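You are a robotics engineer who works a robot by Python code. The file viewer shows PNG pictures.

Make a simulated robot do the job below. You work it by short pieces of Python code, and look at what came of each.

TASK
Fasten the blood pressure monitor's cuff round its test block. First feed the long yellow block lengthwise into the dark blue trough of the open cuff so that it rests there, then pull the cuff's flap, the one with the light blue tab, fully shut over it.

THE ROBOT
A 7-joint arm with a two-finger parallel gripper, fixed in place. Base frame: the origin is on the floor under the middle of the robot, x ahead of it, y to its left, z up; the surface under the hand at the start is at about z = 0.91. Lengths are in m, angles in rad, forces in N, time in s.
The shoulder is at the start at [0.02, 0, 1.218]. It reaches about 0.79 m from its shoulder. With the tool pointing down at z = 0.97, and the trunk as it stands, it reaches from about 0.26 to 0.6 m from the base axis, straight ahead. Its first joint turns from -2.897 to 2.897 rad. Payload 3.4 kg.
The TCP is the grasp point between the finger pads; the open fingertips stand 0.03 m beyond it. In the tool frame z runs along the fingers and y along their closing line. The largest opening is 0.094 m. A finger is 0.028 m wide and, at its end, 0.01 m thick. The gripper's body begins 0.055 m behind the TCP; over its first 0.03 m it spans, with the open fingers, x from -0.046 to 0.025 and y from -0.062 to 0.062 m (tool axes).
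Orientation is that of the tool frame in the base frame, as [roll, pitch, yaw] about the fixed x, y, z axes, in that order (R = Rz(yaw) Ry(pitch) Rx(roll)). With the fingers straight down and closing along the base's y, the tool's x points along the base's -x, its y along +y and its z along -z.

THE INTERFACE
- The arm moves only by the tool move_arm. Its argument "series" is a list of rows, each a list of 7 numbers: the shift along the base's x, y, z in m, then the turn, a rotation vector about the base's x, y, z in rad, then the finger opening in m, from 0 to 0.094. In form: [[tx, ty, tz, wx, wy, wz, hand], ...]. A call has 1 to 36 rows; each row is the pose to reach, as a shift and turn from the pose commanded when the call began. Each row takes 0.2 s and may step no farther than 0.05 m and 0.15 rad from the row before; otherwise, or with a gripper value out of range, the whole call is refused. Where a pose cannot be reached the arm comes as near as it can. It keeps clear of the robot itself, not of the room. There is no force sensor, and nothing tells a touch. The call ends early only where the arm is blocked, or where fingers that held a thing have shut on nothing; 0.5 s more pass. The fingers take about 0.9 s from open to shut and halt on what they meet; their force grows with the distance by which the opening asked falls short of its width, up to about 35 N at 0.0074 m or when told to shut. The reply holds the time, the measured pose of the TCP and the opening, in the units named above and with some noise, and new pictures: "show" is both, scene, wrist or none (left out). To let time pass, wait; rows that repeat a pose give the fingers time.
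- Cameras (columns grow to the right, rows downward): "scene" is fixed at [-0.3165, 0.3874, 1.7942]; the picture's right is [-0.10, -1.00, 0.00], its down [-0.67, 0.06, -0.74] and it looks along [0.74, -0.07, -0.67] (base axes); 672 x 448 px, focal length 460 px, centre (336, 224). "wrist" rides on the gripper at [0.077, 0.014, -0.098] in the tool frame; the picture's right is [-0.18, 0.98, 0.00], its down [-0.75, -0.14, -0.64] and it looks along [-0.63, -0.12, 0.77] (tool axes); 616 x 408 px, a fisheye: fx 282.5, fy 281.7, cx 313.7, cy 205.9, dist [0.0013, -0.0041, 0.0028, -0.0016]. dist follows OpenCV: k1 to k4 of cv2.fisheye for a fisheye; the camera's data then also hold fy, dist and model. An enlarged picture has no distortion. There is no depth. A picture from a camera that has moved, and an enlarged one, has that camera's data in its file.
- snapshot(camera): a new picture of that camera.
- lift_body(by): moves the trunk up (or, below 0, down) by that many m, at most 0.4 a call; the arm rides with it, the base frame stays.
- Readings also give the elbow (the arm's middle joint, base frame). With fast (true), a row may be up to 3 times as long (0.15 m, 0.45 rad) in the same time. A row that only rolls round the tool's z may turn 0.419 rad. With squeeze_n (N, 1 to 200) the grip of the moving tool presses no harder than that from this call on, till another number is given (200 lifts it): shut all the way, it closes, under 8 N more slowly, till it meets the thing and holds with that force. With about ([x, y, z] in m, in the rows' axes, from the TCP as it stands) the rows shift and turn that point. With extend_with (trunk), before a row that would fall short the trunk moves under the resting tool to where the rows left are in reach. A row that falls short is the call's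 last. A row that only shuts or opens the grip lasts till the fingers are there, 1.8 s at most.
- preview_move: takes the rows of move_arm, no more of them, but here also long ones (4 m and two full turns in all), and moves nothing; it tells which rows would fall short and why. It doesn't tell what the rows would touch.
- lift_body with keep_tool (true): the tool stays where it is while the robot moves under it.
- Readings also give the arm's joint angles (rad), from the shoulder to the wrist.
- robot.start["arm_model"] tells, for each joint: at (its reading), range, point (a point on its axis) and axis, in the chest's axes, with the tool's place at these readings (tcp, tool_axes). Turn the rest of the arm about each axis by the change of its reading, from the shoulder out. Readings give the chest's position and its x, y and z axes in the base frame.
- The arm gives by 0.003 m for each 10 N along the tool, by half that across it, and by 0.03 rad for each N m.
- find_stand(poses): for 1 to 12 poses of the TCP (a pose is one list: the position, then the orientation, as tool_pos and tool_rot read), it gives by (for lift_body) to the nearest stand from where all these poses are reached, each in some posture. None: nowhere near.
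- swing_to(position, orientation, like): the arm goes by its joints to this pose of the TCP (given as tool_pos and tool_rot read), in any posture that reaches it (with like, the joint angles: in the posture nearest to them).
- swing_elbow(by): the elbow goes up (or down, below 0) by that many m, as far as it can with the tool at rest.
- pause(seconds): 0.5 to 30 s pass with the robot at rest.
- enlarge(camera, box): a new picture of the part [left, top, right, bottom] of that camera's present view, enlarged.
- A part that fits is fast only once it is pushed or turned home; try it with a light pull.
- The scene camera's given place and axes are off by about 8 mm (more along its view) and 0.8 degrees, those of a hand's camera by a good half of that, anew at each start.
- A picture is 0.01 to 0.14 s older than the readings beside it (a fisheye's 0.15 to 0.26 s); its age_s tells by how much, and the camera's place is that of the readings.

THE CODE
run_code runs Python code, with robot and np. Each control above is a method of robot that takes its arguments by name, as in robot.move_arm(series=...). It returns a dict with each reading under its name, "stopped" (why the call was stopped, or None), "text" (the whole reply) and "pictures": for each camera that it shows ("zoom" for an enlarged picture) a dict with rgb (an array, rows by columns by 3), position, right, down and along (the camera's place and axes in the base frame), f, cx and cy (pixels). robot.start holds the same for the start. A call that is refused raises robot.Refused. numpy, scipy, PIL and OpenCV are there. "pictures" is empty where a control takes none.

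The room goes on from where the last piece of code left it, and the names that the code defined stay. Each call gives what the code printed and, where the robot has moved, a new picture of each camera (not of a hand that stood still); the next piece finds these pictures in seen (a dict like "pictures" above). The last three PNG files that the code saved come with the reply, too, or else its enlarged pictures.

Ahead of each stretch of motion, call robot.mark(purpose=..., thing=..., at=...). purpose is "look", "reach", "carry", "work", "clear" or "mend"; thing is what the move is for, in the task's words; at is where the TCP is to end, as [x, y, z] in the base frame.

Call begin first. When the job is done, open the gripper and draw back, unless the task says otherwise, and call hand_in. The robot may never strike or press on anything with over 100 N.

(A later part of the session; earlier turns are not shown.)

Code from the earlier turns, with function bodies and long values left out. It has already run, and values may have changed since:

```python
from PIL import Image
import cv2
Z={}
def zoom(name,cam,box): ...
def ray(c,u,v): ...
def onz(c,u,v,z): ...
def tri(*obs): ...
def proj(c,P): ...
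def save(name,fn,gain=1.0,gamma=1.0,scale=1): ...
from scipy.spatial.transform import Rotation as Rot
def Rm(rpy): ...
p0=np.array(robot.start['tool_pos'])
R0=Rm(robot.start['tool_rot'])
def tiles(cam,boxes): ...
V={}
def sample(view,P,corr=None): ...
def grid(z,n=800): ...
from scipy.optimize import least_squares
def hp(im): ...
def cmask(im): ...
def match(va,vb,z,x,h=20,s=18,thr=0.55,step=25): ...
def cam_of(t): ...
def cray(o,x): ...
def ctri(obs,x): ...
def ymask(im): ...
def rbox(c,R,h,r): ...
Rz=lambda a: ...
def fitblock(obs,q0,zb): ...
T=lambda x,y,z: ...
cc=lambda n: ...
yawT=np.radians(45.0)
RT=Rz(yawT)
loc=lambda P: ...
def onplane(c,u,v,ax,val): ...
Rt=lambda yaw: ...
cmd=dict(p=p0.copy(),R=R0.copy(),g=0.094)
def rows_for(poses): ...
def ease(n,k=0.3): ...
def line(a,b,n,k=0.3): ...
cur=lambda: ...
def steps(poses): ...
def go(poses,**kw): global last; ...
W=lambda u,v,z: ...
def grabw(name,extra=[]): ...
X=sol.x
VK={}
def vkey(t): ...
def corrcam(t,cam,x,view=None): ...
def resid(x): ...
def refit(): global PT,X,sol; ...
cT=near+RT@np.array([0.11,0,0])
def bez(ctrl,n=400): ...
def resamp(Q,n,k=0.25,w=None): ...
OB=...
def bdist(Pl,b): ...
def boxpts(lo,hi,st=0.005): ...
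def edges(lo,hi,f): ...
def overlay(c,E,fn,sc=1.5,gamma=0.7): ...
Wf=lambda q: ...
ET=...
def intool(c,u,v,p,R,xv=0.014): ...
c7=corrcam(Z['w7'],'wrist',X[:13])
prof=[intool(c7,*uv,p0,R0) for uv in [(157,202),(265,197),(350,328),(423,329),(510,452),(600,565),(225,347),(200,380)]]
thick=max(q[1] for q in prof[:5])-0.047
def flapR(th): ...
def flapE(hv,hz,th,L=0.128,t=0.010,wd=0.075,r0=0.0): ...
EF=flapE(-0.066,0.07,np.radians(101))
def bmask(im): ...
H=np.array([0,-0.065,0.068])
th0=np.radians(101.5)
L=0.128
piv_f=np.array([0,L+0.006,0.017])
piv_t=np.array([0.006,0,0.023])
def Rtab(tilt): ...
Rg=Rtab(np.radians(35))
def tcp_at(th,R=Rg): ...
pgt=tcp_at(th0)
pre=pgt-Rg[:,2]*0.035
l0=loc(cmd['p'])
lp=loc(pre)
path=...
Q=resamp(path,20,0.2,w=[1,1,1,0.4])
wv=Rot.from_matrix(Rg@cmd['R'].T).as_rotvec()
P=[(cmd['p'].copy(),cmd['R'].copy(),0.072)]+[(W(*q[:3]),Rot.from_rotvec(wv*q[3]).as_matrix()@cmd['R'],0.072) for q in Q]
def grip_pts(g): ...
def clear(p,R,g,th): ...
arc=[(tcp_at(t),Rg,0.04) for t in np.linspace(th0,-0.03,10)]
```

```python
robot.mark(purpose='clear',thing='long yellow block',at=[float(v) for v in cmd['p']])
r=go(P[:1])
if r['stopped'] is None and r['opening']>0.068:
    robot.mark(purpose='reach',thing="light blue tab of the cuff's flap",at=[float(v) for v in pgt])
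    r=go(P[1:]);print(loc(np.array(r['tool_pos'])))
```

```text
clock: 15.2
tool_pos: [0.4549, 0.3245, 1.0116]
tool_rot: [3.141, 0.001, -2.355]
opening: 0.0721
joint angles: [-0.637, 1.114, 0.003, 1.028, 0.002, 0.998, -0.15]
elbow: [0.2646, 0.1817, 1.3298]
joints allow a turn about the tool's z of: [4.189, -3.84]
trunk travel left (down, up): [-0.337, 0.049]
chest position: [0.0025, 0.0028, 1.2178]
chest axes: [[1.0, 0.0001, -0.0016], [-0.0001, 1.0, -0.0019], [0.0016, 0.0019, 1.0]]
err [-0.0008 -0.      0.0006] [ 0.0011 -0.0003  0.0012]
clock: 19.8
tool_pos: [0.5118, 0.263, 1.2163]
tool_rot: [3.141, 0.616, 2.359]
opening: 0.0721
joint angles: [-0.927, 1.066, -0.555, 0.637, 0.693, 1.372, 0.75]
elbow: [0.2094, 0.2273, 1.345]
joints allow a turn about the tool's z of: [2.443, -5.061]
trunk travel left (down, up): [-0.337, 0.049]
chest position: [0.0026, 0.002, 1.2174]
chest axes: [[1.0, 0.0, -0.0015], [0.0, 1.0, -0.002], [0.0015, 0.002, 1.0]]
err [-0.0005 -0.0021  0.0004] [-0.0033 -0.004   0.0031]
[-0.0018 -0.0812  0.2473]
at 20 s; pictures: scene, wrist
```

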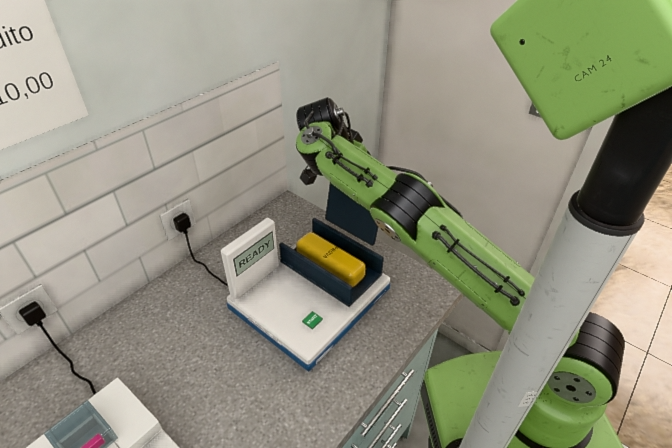

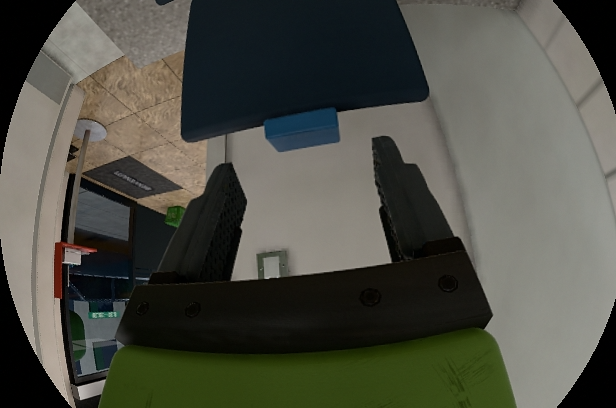

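```python
zoom('w14','wrist',[245,80,365,180]);zoom('w15','wrist',[150,0,450,170]);zoom('s10','scene',[265,165,405,315])
VK[vkey(Z['w14'])]=len(VK)
EF=flapE(H[1],H[2],th0)
overlay(cc('w14'),EF,'a.png',gamma=0.5);overlay(cc('w15'),EF,'b.png',gamma=0.5);overlay(cc('s10'),EF,'c.png',gamma=0.6)
```

```text
w14 {'position': array([0.4364, 0.3579, 1.2529]), 'right': array([0.7993, 0.5914, 0.1073]), 'down': array([ 0.0751, -0.2752,  0.9585]), 'along': array([ 0.5963, -0.7579, -0.2644]), 'f': 1327.5, 'cx': 353.8, 'cy': 694.4, 'age_s': 0.188} (616, 616, 3)
w15 {'position': array([0.4364, 0.3579, 1.2529]), 'right': array([0.7993, 0.5914, 0.1073]), 'down': array([ 0.0751, -0.2752,  0.9585]), 'along': array([ 0.5963, -0.7579, -0.2644]), 'f': 410.2, 'cx': 344.3, 'cy': 551.4, 'age_s': 0.188} (616, 616, 3)
s10 {'position': array([-0.3165,  0.3874,  1.7942]), 'right': array([-0.0967, -0.9953,  0.    ]), 'down': array([-0.6674,  0.0648, -0.7418]), 'along': array([ 0.7384, -0.0717, -0.6706]), 'f': 1373.6, 'cx': 339.0, 'cy': 176.2, 'age_s': 0.108} (448, 672, 3)
at 20 s; pictures: a.png, b.png, c.png
```

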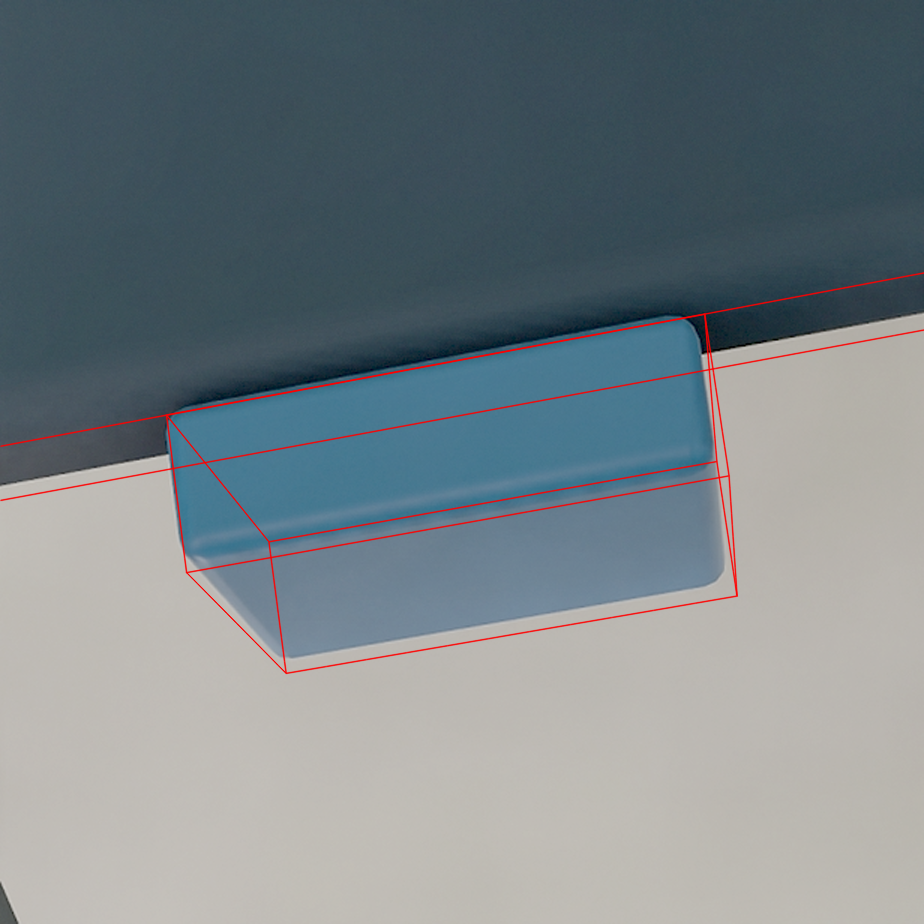

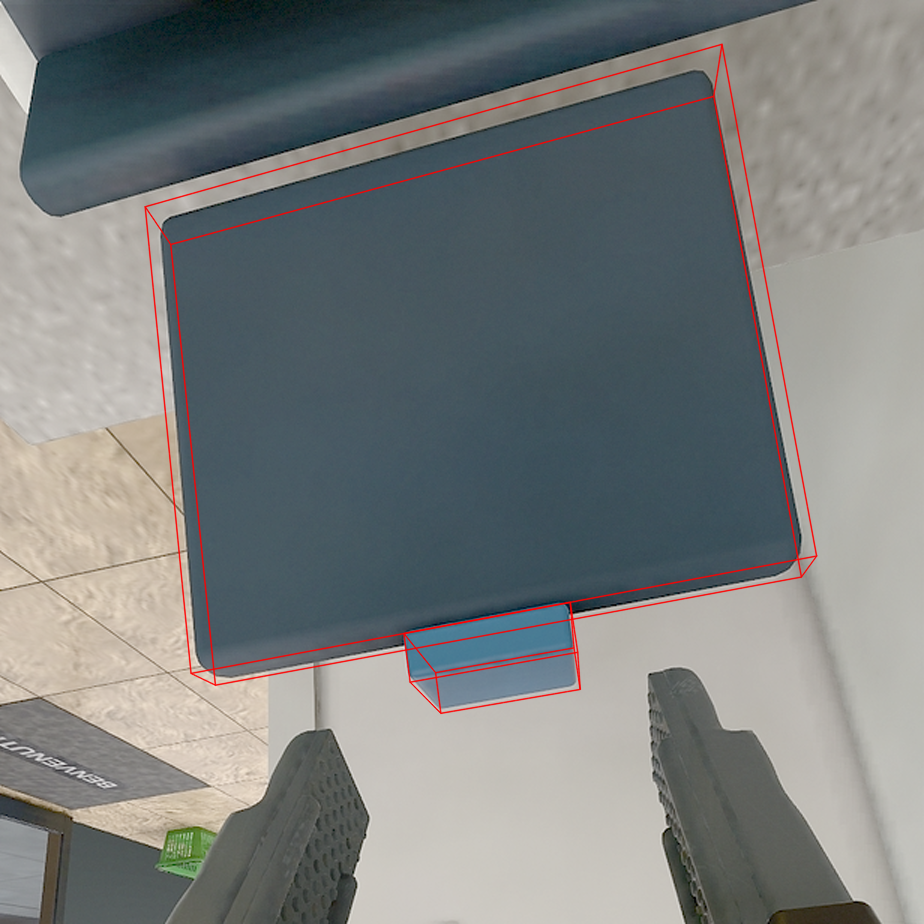

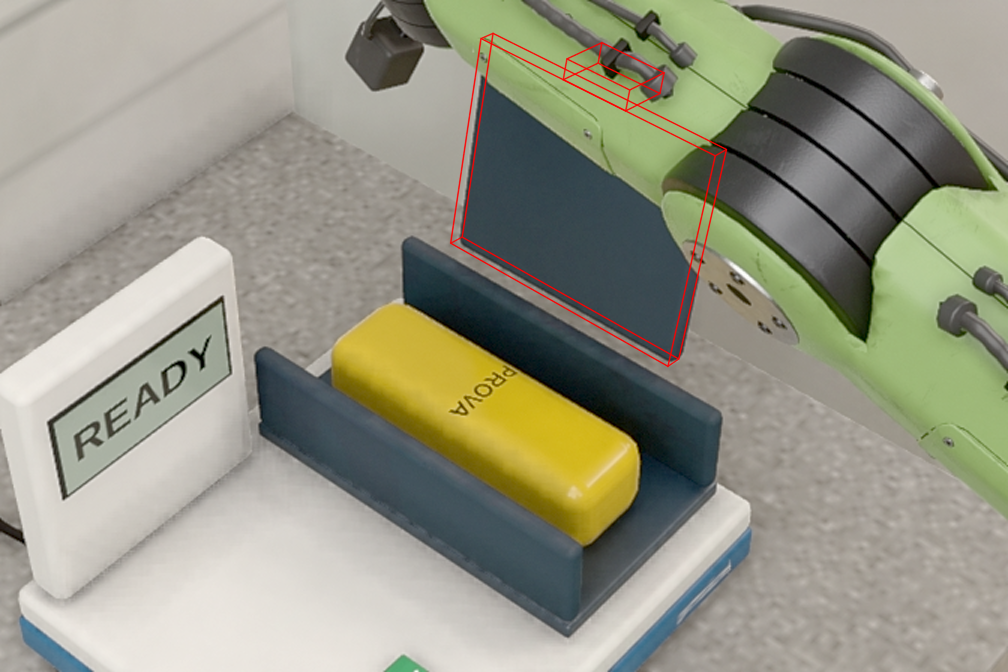

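```python
from scipy.spatial import ConvexHull
from scipy.ndimage import map_coordinates
def sil_edges(c,Pts,rng=9,step=5,minc=14,keep=None):
    uv=proj(c,Pts);h=uv[ConvexHull(uv).vertices];h=np.vstack([h,h[:1]])
    s=np.r_[0,np.cumsum(np.linalg.norm(np.diff(h,axis=0),axis=1))];g=cv2.GaussianBlur(c['rgb'][...,0].astype(np.float32),(0,0),0.8)
    out=[];ts=np.arange(-rng,rng+.01,0.25)
    for a in np.arange(0,s[-1],step):
        i=np.searchsorted(s,a,'right')-1;d=(h[i+1]-h[i])/(s[i+1]-s[i]);p=h[i]+d*(a-s[i]);nn=np.array([d[1],-d[0]])
        q=p+ts[:,None]*nn
        if q.min()<2 or q[:,0].max()>g.shape[1]-3 or q[:,1].max()>g.shape[0]-3: continue
        if keep and not keep(p): continue
        v=map_coordinates(g,[q[:,1]-.5,q[:,0]-.5],order=1);gr=v[8:]-v[:-8];k=gr.argmax()
        if gr[k]>minc and 0<k<len(gr)-1: out.append([*q[k+4],*nn])
    return np.array(out)
def sil_res(c,Pts,E):
    uv=proj(c,Pts);return (uv@E[:,2:].T).max(0)-(E[:,:2]*E[:,2:]).sum(1)
def flap_pts(q):
    u,v,z,th,L_,t,wd,rr=q[:8];R=RT@flapR(th)
    return rbox(W(u,v,z)+R@[0,L_/2,0],R,[wd,L_/2,t/2],min(rr,t/2))
def tab_pts(q):
    u,v,z,th=q[:4];R=RT@flapR(th);rc,nc=q[8:10]
    return rbox(W(u,v,z)+R@[0,rc,nc],R,[.02,.006,.015],.002)
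qf=np.array([-.001,-.066,.07,th0,.126,.008,.075,.0035,.132,.009])
for it in range(3):
    obs=[(cc('w15'),flap_pts,None),(cc('s3'),flap_pts,None),(cc('s4'),flap_pts,None),(cc('w2'),flap_pts,lambda p:p[0]<255),(cc('w14'),tab_pts,None),(cc('s4'),tab_pts,None),(cc('w2'),tab_pts,lambda p:p[0]<340)]
    Es=[sil_edges(c,f(qf),keep=k) for c,f,k in obs]
    so=least_squares(lambda q:np.concatenate([sil_res(c,f(q),E) for (c,f,k),E in zip(obs,Es)]+[[(q[5]-.008)/.0005,(q[7]-.0035)/.0005]]),qf,x_scale=0.01,loss='soft_l1');qf=so.x
    print([len(E) for E in Es],qf,np.degrees(qf[3]),np.median(abs(so.fun)))
def wall_pts(q): return rbox(W(q[0],q[1],(q[2]-0.02)/2),RT,[q[3],.004,(q[2]+0.02)/2],.0035)
qw=np.array([-.001,-.06,.055,.108])
for it in range(3):
    obs=[(cc('w15'),lambda p:p[0]>25 and p[1]>2 and p[1]>140-0.3*p[0]),(cc('s3'),lambda p:p[1]<170+(p[0]-268)*0.57 and 275<p[0]<478),(cc('w11'),lambda p:p[0]<385 and p[1]>270 and p[1]<560 and p[0]<190+(p[1]-260)*0.75)]
    Es=[sil_edges(c,wall_pts(qw),rng=14,keep=k) for c,k in obs]
    so=least_squares(lambda q:np.concatenate([sil_res(c,wall_pts(q),E) for (c,k),E in zip(obs,Es) if len(E)]+[[(q[0]+.001)/.001,(q[3]-.108)/.001]]),qw,x_scale=0.01,loss='soft_l1');qw=so.x
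    print([len(E) for E in Es],qw,np.median(abs(so.fun)))
```

```text
[264, 122, 190, 92, 121, 60, 40] [-0.0006 -0.0678  0.0665  1.767   0.1277  0.0116  0.0747  0.0042  0.1343
  0.0069] 101.24165234280123 0.5542197646434808
[262, 119, 189, 94, 123, 58, 41] [-0.0006 -0.0682  0.0659  1.7599  0.1284  0.0117  0.0745  0.004   0.1347
  0.0073] 100.83632553602222 0.5337195400963282
[262, 123, 188, 94, 123, 58, 41] [-0.0006 -0.0685  0.0658  1.7563  0.1285  0.0122  0.0745  0.0041  0.1347
  0.0074] 100.63136905893346 0.4875680921323102
[95, 47, 69] [-0.0011 -0.063   0.0504  0.1115] 0.2984568529425644
[98, 46, 68] [-0.0025 -0.0627  0.0511  0.1095] 0.25490805786398596
[98, 47, 69] [-0.0008 -0.0627  0.0514  0.1112] 0.23033053097859124
at 20 s; pictures: none, as the robot has not moved
```

```python
off=np.array([-0.0006,-0.0018,0.0005])
piv0=np.array([-0.0006,-0.109,0.1953])
pgt=W(*piv0)-Rg@piv_t
P=line(cur(),(pgt-off,Rg,0.056),4,0.45)+[(pgt-off,Rg,0.0)]
robot.mark(purpose='reach',thing="light blue tab of the cuff's flap",at=[float(v) for v in pgt])
r=go(P,squeeze_n=12);print(loc(np.array(r['tool_pos'])+Rm(r['tool_rot'])@piv_t))
zoom('w16','wrist',[230,100,400,250]);save('w16','a.png',1.2,0.55)
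```

```text
clock: 22.6
tool_pos: [0.5266, 0.2509, 1.187]
tool_rot: [-3.14, 0.611, 2.357]
opening: 0.0398
joint angles: [-0.88, 1.084, -0.457, 0.688, 0.726, 1.26, 0.744]
elbow: [0.2218, 0.2214, 1.3419]
joints allow a turn about the tool's z of: [2.443, -5.061]
trunk travel left (down, up): [-0.337, 0.049]
chest position: [0.0025, 0.0022, 1.2174]
chest axes: [[1.0, 0.0001, -0.0014], [-0.0001, 1.0, -0.0022], [0.0014, 0.0022, 1.0]]
err [-0.0005 -0.001   0.0009] [-0.001   0.0008 -0.0001]
[ 0.     -0.1085  0.1957]
w16 {'position': array([0.4523, 0.3453, 1.2243]), 'right': array([0.8016, 0.5883, 0.1062]), 'down': array([ 0.0751, -0.2754,  0.9584]), 'along': array([ 0.5931, -0.7604, -0.2649]), 'f': 943.3, 'cx': 302.8, 'cy': 423.6, 'age_s': 0.212} (616, 616, 3)
at 23 s; pictures: scene, wrist, a.png
```

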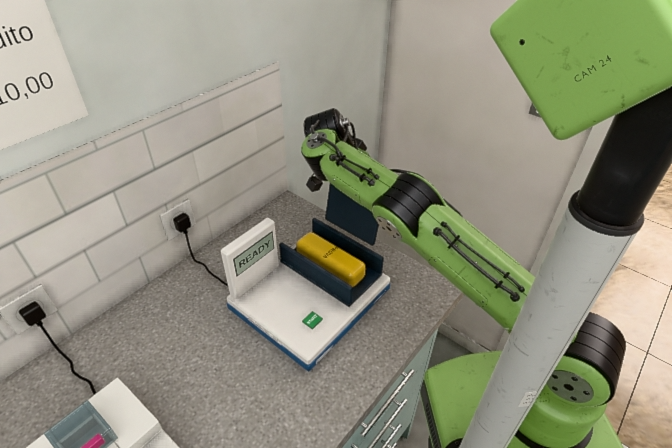

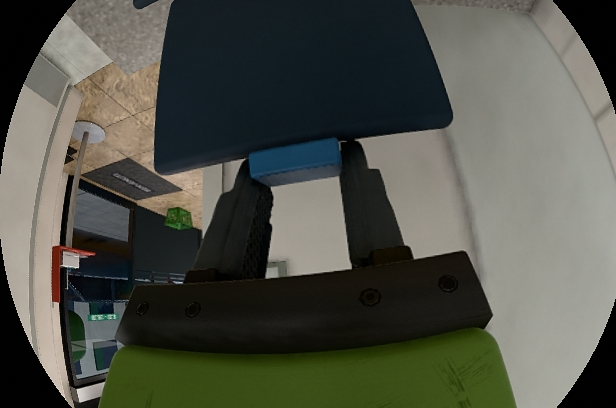

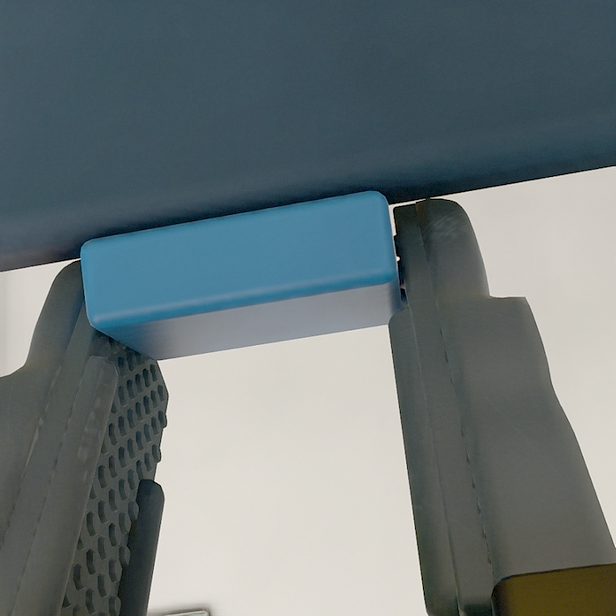

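```python
Hh=np.array([-0.0006,-0.0665,0.0625]);thS=np.radians(100.8)
rel=flapR(thS).T@(piv0-Hh);print(rel)
def tcp_at(th): return W(*(Hh+flapR(th)@rel))-Rg@piv_t-off
thM=np.radians(20)
P=[(tcp_at(thS+(thM-thS)*s),Rg,0.0) for s in ease(15,0.25)];print(steps(P))
robot.mark(purpose='work',thing="cuff's flap with the light blue tab",at=[float(v) for v in tcp_at(0)])
r=go(P,squeeze_n=12);print(loc(np.array(r['tool_pos'])+Rm(r['tool_rot'])@piv_t))
zoom('w17','wrist',[130,60,500,300]);zoom('s11','scene',[265,190,405,315])
def flapE2(q):
    u,v,z,th=q[:4];f=lambda a:W(*(np.array([u,v,z])+flapR(th)@a))
    return edges([-.075,0,-.006],[.075,.1285,.006],f)+edges([-.02,.1285,-.007],[.02,.1405,.023],f)
lowf=flapR(thS).T@(np.array([-0.0006,-0.068,0.066])-Hh)
q1=np.array([*(Hh+flapR(thM)@lowf),thM])
overlay(cc('w17'),flapE2(q1),'a.png',gamma=0.5);overlay(cc('s11'),flapE2(q1),'b.png',gamma=0.5)
```

```text
[0.     0.1384 0.0169]
(np.float64(0.01596161942435556), 0.0)
clock: 25.9
tool_pos: [0.4112, 0.3664, 1.1174]
tool_rot: [-3.141, 0.62, 2.357]
opening: 0.0398
joint angles: [-1.189, 1.216, -0.429, 0.703, 0.874, 1.306, 0.948]
elbow: [0.1514, 0.2842, 1.2982]
joints allow a turn about the tool's z of: [2.269, -5.585]
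trunk travel left (down, up): [-0.337, 0.049]
chest position: [0.0028, 0.0015, 1.2174]
chest axes: [[1.0, 0.0, -0.0017], [0.0, 1.0, -0.0017], [0.0017, 0.0017, 1.0]]
err [ 0.0021 -0.0034  0.0009] [-0.0068 -0.0061  0.0005]
[0.0001 0.0546 0.1262]
w17 {'position': array([0.3361, 0.4612, 1.1514]), 'right': array([0.8015, 0.5882, 0.1079]), 'down': array([ 0.0697, -0.2712,  0.96  ]), 'along': array([ 0.5939, -0.762 , -0.2583]), 'f': 355.3, 'cx': 304.7, 'cy': 356.8, 'age_s': 0.187} (616, 616, 3)
s11 {'position': array([-0.3165,  0.3874,  1.7942]), 'right': array([-0.0967, -0.9953,  0.    ]), 'down': array([-0.6674,  0.0648, -0.7418]), 'along': array([ 0.7384, -0.0717, -0.6706]), 'f': 1648.4, 'cx': 339.6, 'cy': 121.9, 'age_s': 0.074} (448, 672, 3)
at 26 s; pictures: scene, wrist, a.png, b.png
```

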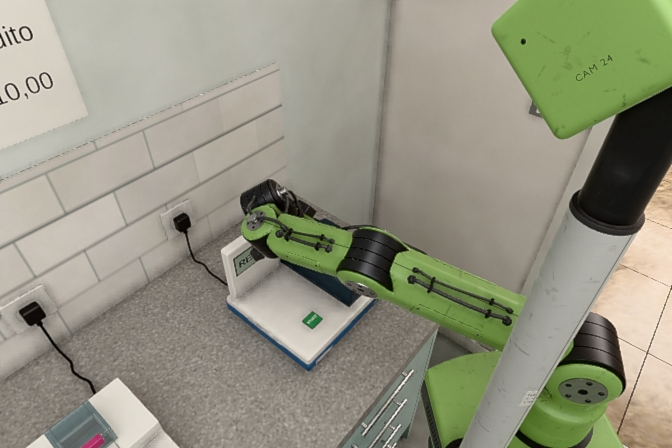

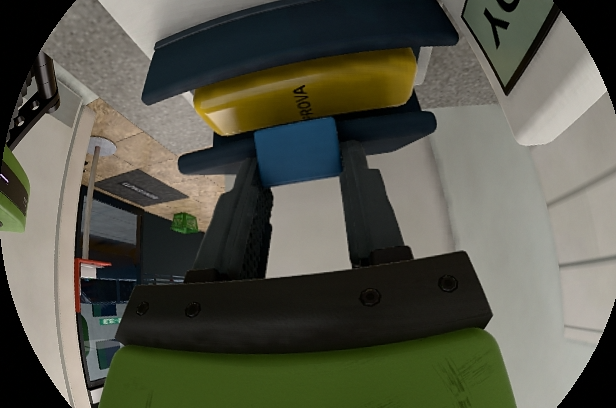

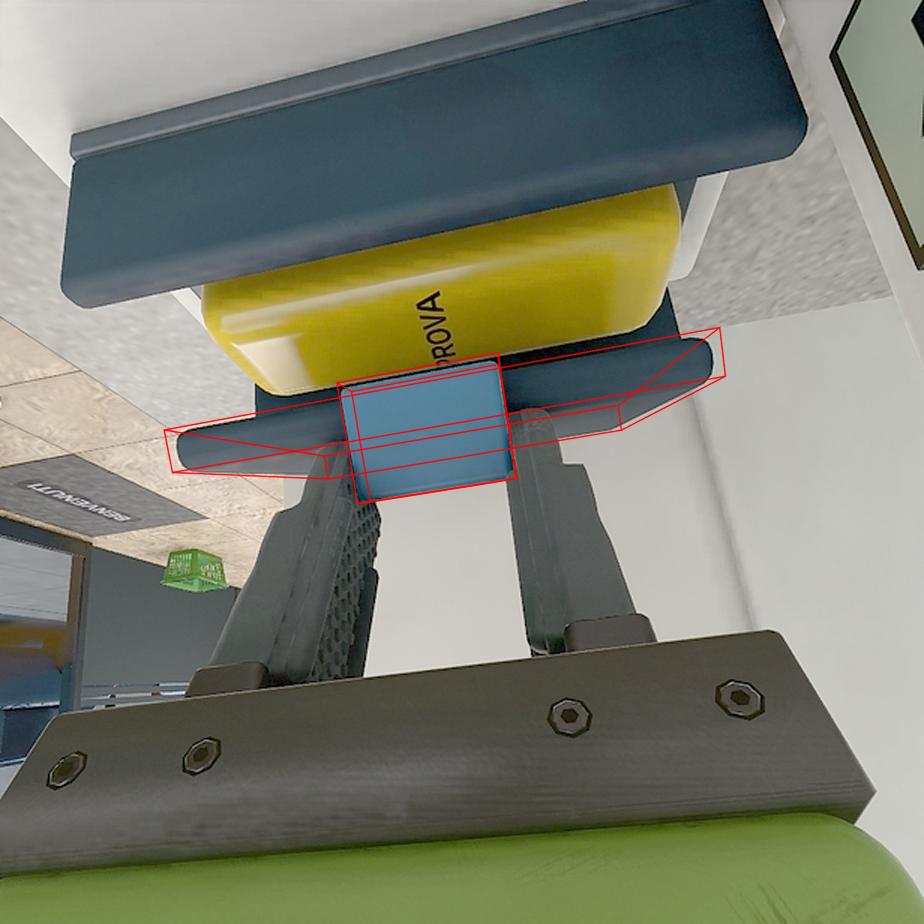

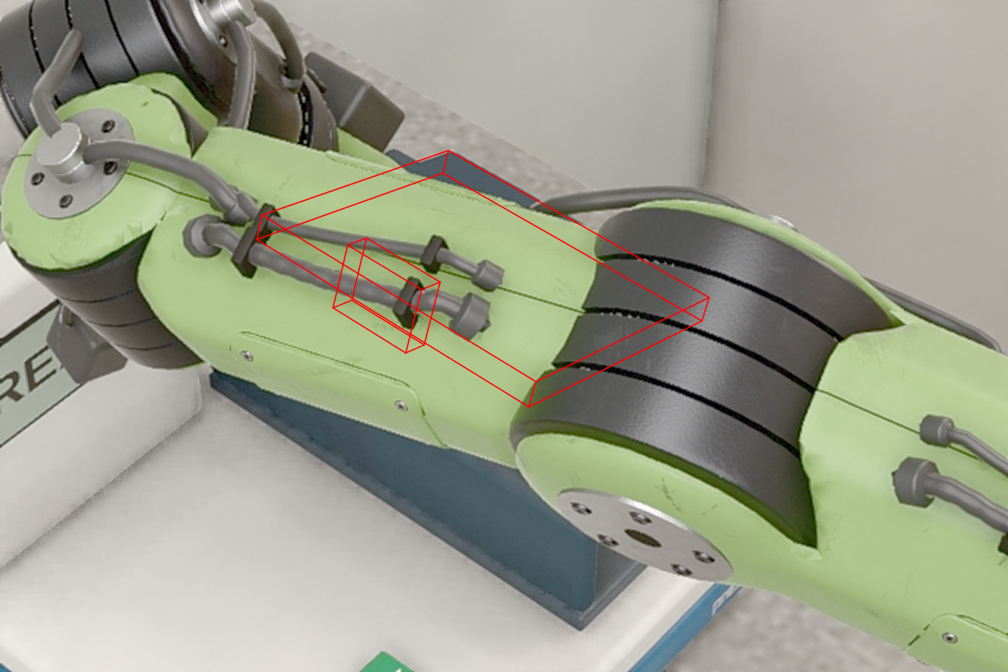

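```python
Hh=np.array([-0.0006,-0.068,0.0655]);rel=flapR(thS).T@(piv0-Hh);print(rel,loc(tcp_at(thM)),loc(cmd['p']))
thE=np.radians(-3)
P=[(tcp_at(np.radians(19)+(thE-np.radians(19))*s),Rg,0.0) for s in ease(8,0.4)];print(steps(P))
robot.mark(purpose='work',thing="cuff's flap with the light blue tab",at=[float(v) for v in P[-1][0]])
r=go(P,squeeze_n=12);print(loc(np.array(r['tool_pos'])+Rm(r['tool_rot'])@piv_t),Hh+flapR(thE)@rel)
zoom('w18','wrist',[110,40,500,260])
q1=np.array([*Hh,0.0])
ET=edges([-.11,.055,0],[.11,.067,.054],Wf)
overlay(cc('w18'),flapE2(q1)+ET,'a.png',gamma=0.5);save('w18','b.png',1.1,0.5,1.5)
```

```text
[0.     0.1352 0.016 ] [0.0011 0.0627 0.1485] [0.0011 0.0669 0.1475]
(np.float64(0.009148373531800915), 0.0)
clock: 27.7
tool_pos: [0.4015, 0.3766, 1.0708]
tool_rot: [3.139, 0.613, 2.356]
opening: 0.04
joint angles: [-1.185, 1.283, -0.319, 0.705, 0.909, 1.213, 0.997]
elbow: [0.1506, 0.2929, 1.2824]
joints allow a turn about the tool's z of: [2.269, -5.76]
trunk travel left (down, up): [-0.337, 0.049]
chest position: [0.0006, 0.002, 1.2174]
chest axes: [[1.0, 0.0, -0.0006], [0.0, 1.0, -0.0021], [0.0006, 0.0021, 1.0]]
err [-0.0005 -0.0003  0.0056] [-0.     -0.003   0.0013]
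[0.0006 0.0688 0.0795] [-0.0006  0.0678  0.0744]
w18 {'position': array([0.3264, 0.4717, 1.1058]), 'right': array([0.8   , 0.5903, 0.1075]), 'down': array([ 0.0746, -0.2757,  0.9584]), 'along': array([ 0.5953, -0.7586, -0.2645]), 'f': 315.2, 'cx': 328.6, 'cy': 404.5, 'age_s': 0.192} (616, 616, 3)
at 28 s; pictures: scene, wrist, a.png, b.png
```

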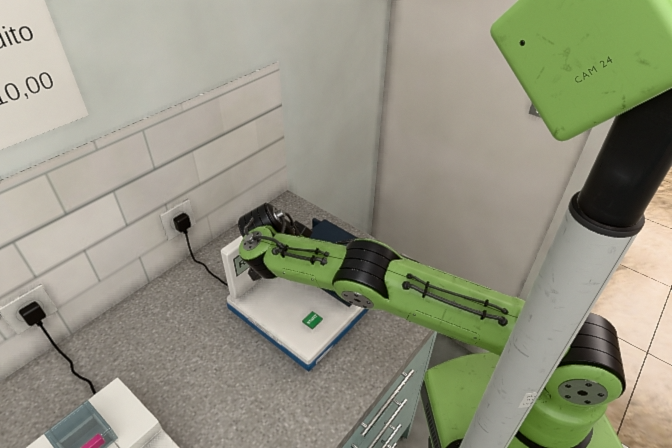

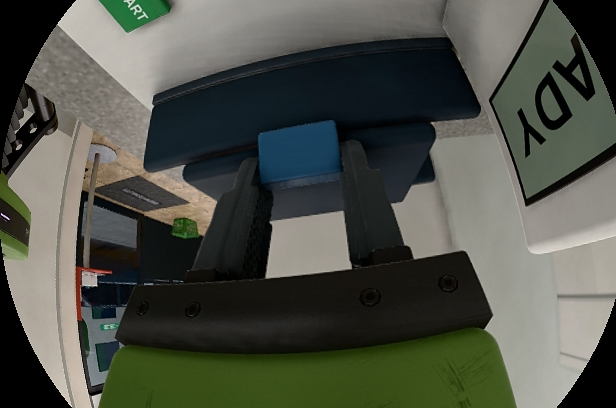

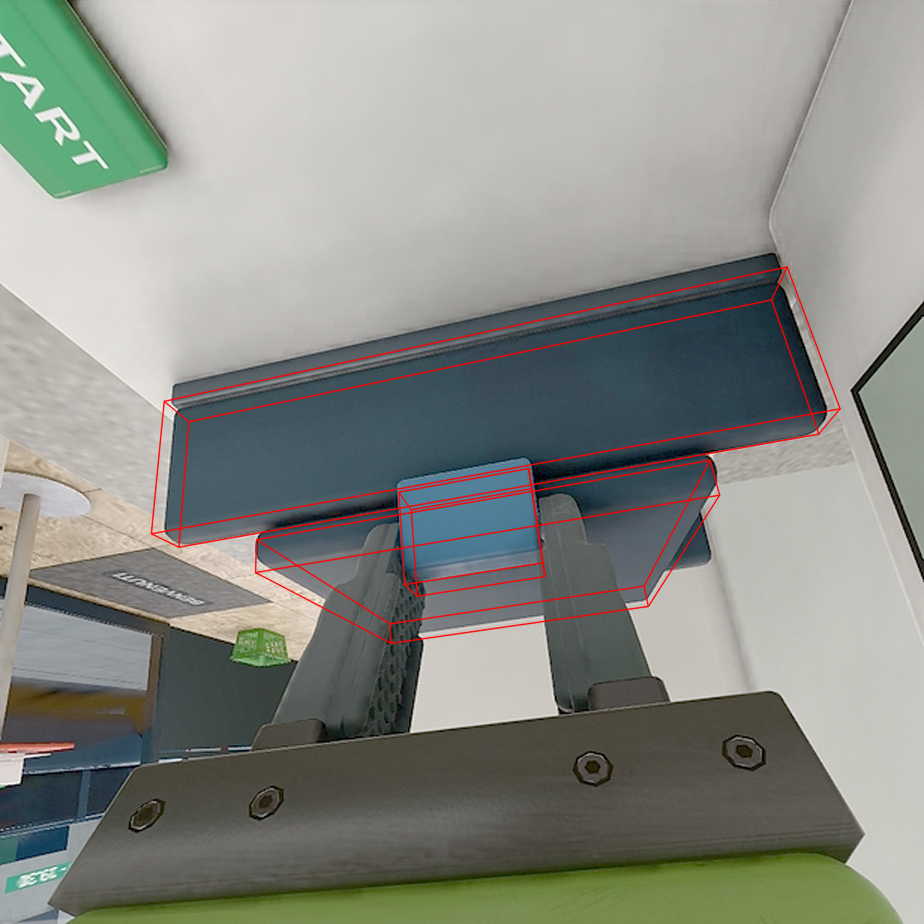

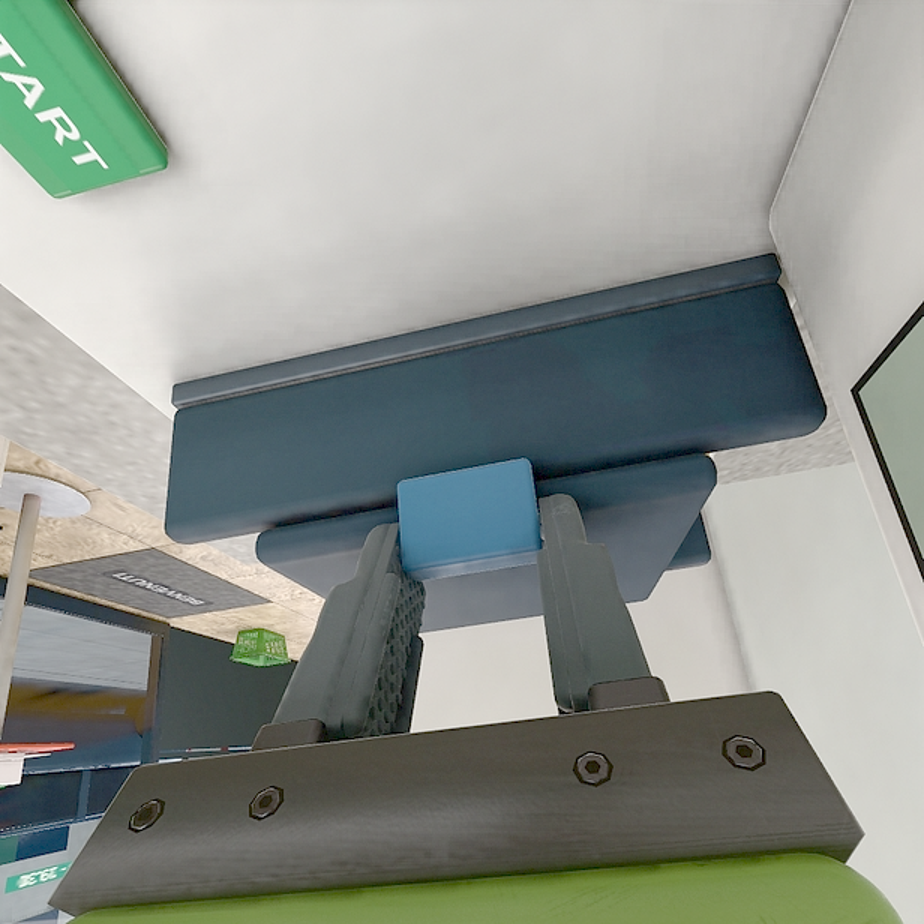

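```python
pe=np.array([0.33,0.20,1.25]);pc=cmd['p'].copy();Re=Rt(yawT-np.pi/2)
path=bez([[*pc,0],[*(pc-Rg[:,2]*0.05),0],[*(pc+[-0.03,0.0,0.15]),0.3],[*pe,1]])
Q=resamp(path,12,0.3);wv=Rot.from_matrix(Re@cmd['R'].T).as_rotvec()
P=[(pc,cmd['R'].copy(),0.066)]+[(q[:3],Rot.from_rotvec(wv*q[3]).as_matrix()@cmd['R'],min(0.094,0.066+0.028*q[3])) for q in Q];print(steps(P))
for p,R,g in P[:6]: print(loc(p),clear(p,R,g,0.0))
pv=robot.preview_move(series=rows_for(P));print(pv['text'])
if 'every row is in reach' in pv['text']:
    robot.mark(purpose='clear',thing="cuff's flap with the light blue tab",at=[float(v) for v in pe])
    r=go(P)
    zoom('s12','scene',[265,190,405,315]);zoom('s13','scene',[210,160,420,380])
    overlay(cc('s12'),flapE2(q1),'a.png',gamma=0.6);save('s12','b.png',1.1,0.6,1.5)
    Image.fromarray(np.hstack([Z['s1']['rgb'],Z['s13']['rgb']])).save('c.png')
```

```text
(np.float64(0.031755553458241506), 0.07758830493272734)
[0.0011 0.077  0.0961] btn 0.082 wallL 0.007 wallR 0.105 disp 0.043 blk 0.034 flap 0.000 tab 0.011 reach 0.547
[0.001  0.0806 0.102 ] btn 0.084 wallL 0.013 wallR 0.110 disp 0.043 blk 0.041 flap 0.004 tab 0.012 reach 0.548
[-0.0009  0.0876  0.1199] btn 0.095 wallL 0.032 wallR 0.122 disp 0.045 blk 0.060 flap 0.023 tab 0.012 reach 0.549
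[-0.0075  0.0916  0.1469] btn 0.118 wallL 0.059 wallR 0.137 disp 0.055 blk 0.084 flap 0.048 tab 0.025 reach 0.545
[-0.0199  0.0897  0.1759] btn 0.146 wallL 0.086 wallR 0.152 disp 0.069 blk 0.109 flap 0.074 tab 0.051 reach 0.536
[-0.0369  0.0829  0.2018] btn 0.172 wallL 0.110 wallR 0.165 disp 0.089 blk 0.130 flap 0.098 tab 0.076 reach 0.524
every row is in reach
clock: 31.2
tool_pos: [0.3293, 0.1991, 1.2513]
tool_rot: [-3.141, -0.001, 2.36]
opening: 0.094
joint angles: [-0.091, 0.339, 0.792, 1.663, 0.639, 1.161, 1.038]
elbow: [0.1474, 0.0366, 1.5122]
joints allow a turn about the tool's z of: [2.269, -4.363]
trunk travel left (down, up): [-0.337, 0.049]
chest position: [0.0018, 0.0019, 1.2149]
chest axes: [[1.0, 0.0, -0.0012], [0.0, 1.0, -0.0014], [0.0012, 0.0014, 1.0]]
err [-0.0007 -0.0009  0.0013] [0.0003 0.0011 0.0038]
s12 {'position': array([-0.3165,  0.3874,  1.7942]), 'right': array([-0.0967, -0.9953,  0.    ]), 'down': array([-0.6674,  0.0648, -0.7418]), 'along': array([ 0.7384, -0.0717, -0.6706]), 'f': 1648.4, 'cx': 339.6, 'cy': 121.9, 'age_s': 0.121} (448, 672, 3)
s13 {'position': array([-0.3165,  0.3874,  1.7942]), 'right': array([-0.0967, -0.9953,  0.    ]), 'down': array([-0.6674,  0.0648, -0.7418]), 'along': array([ 0.7384, -0.0717, -0.6706]), 'f': 936.6, 'cx': 378.8, 'cy': 130.3, 'age_s': 0.121} (448, 672, 3)
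at 31 s; pictures: scene, wrist, a.png, b.png, c.png
```

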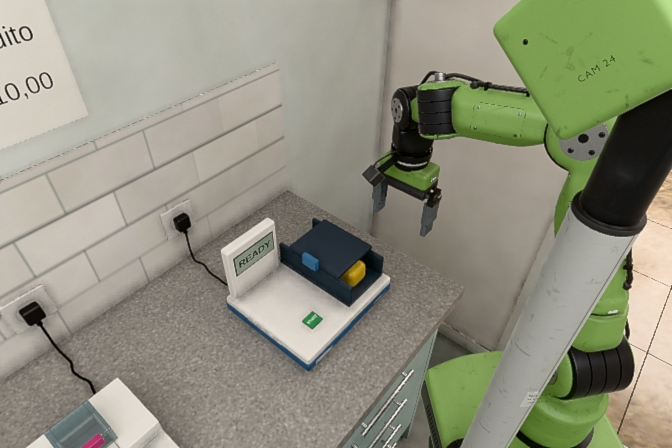

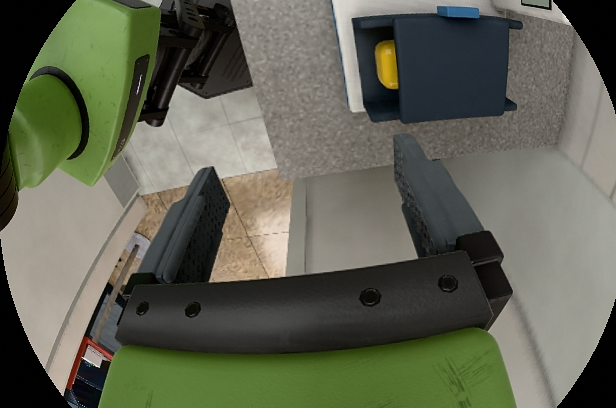

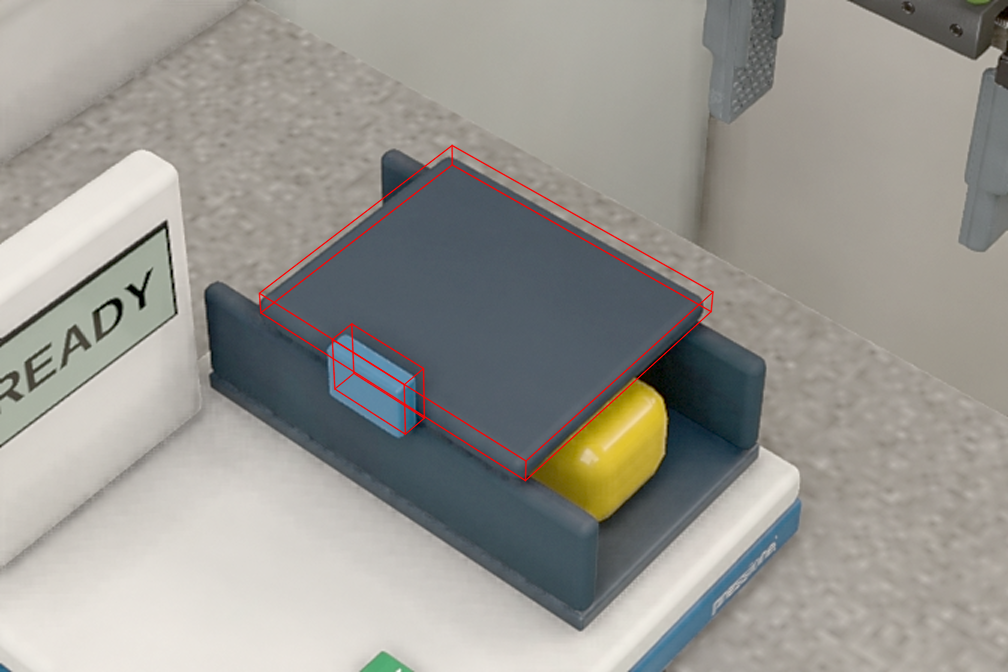

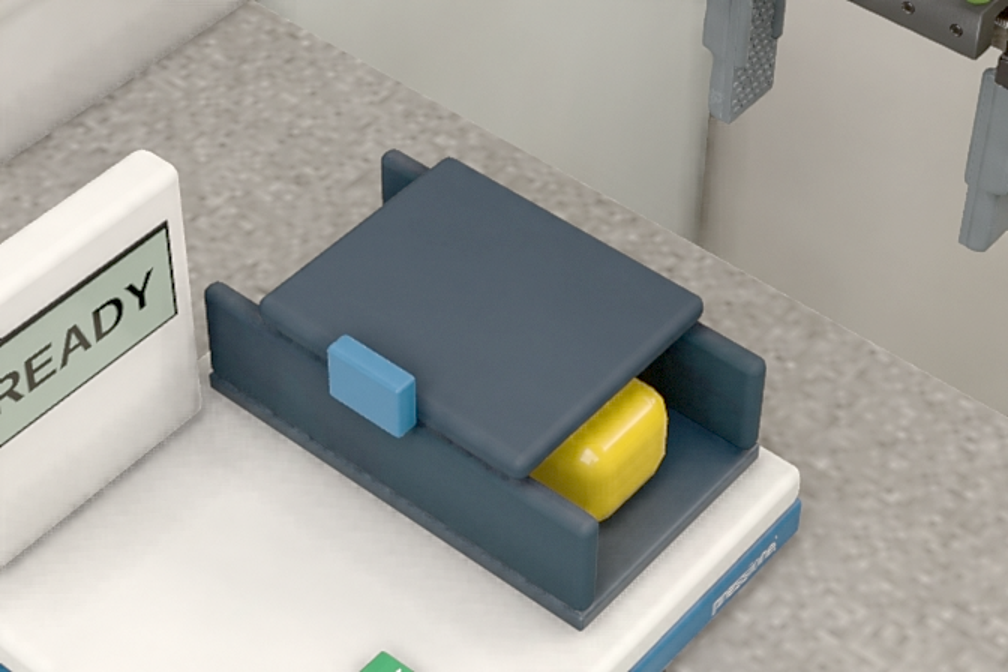

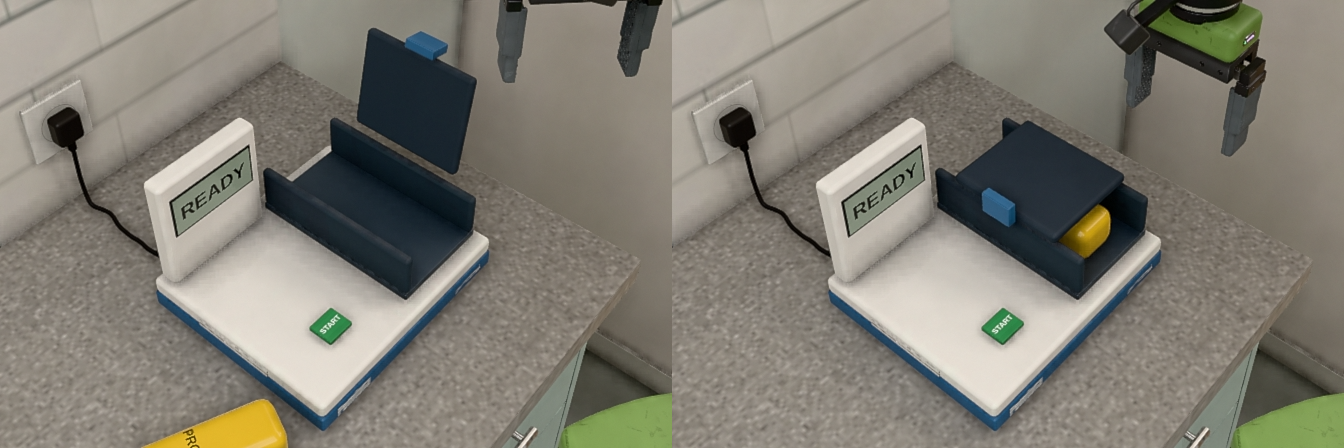

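```python
robot.pause(seconds=1.5)
zoom('s14','scene',[265,190,405,315])
def tabc(n):
    a=Z[n]['rgb'][200:310,200:300].astype(int);m=(a[...,2]>100)&(a[...,2]-a[...,0]>45);return np.argwhere(m).mean(0),m.sum()
print(tabc('s12'),tabc('s14'))
```

```text
s14 {'position': array([-0.3165,  0.3874,  1.7942]), 'right': array([-0.0967, -0.9953,  0.    ]), 'down': array([-0.6674,  0.0648, -0.7418]), 'along': array([ 0.7384, -0.0717, -0.6706]), 'f': 1648.4, 'cx': 339.6, 'cy': 121.9, 'age_s': 0.092} (448, 672, 3)
(array([55.3381, 45.4106]), np.int64(2304)) (array([55.3284, 45.3692]), np.int64(2302))
at 33 s; pictures: scene, wrist, 116_zoom.png
```

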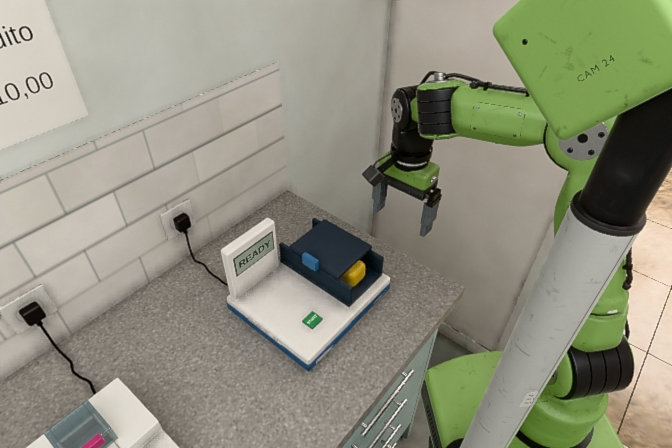

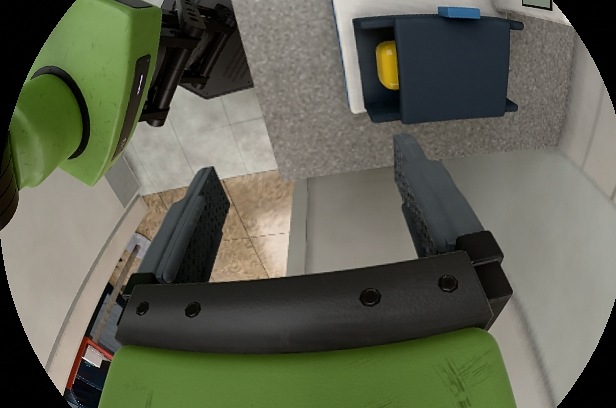

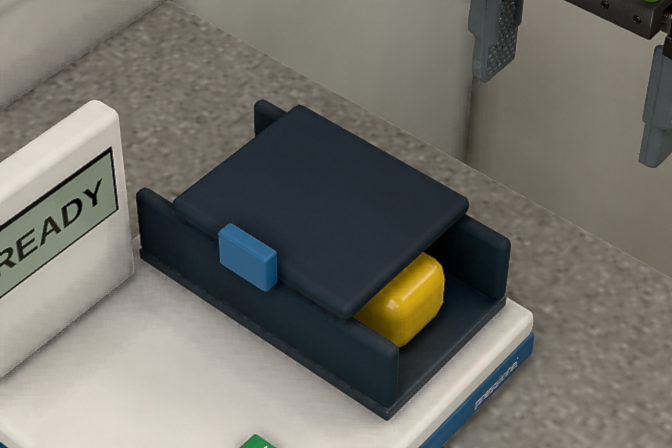

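Request:
hand_in()

```text
Handed in.
```

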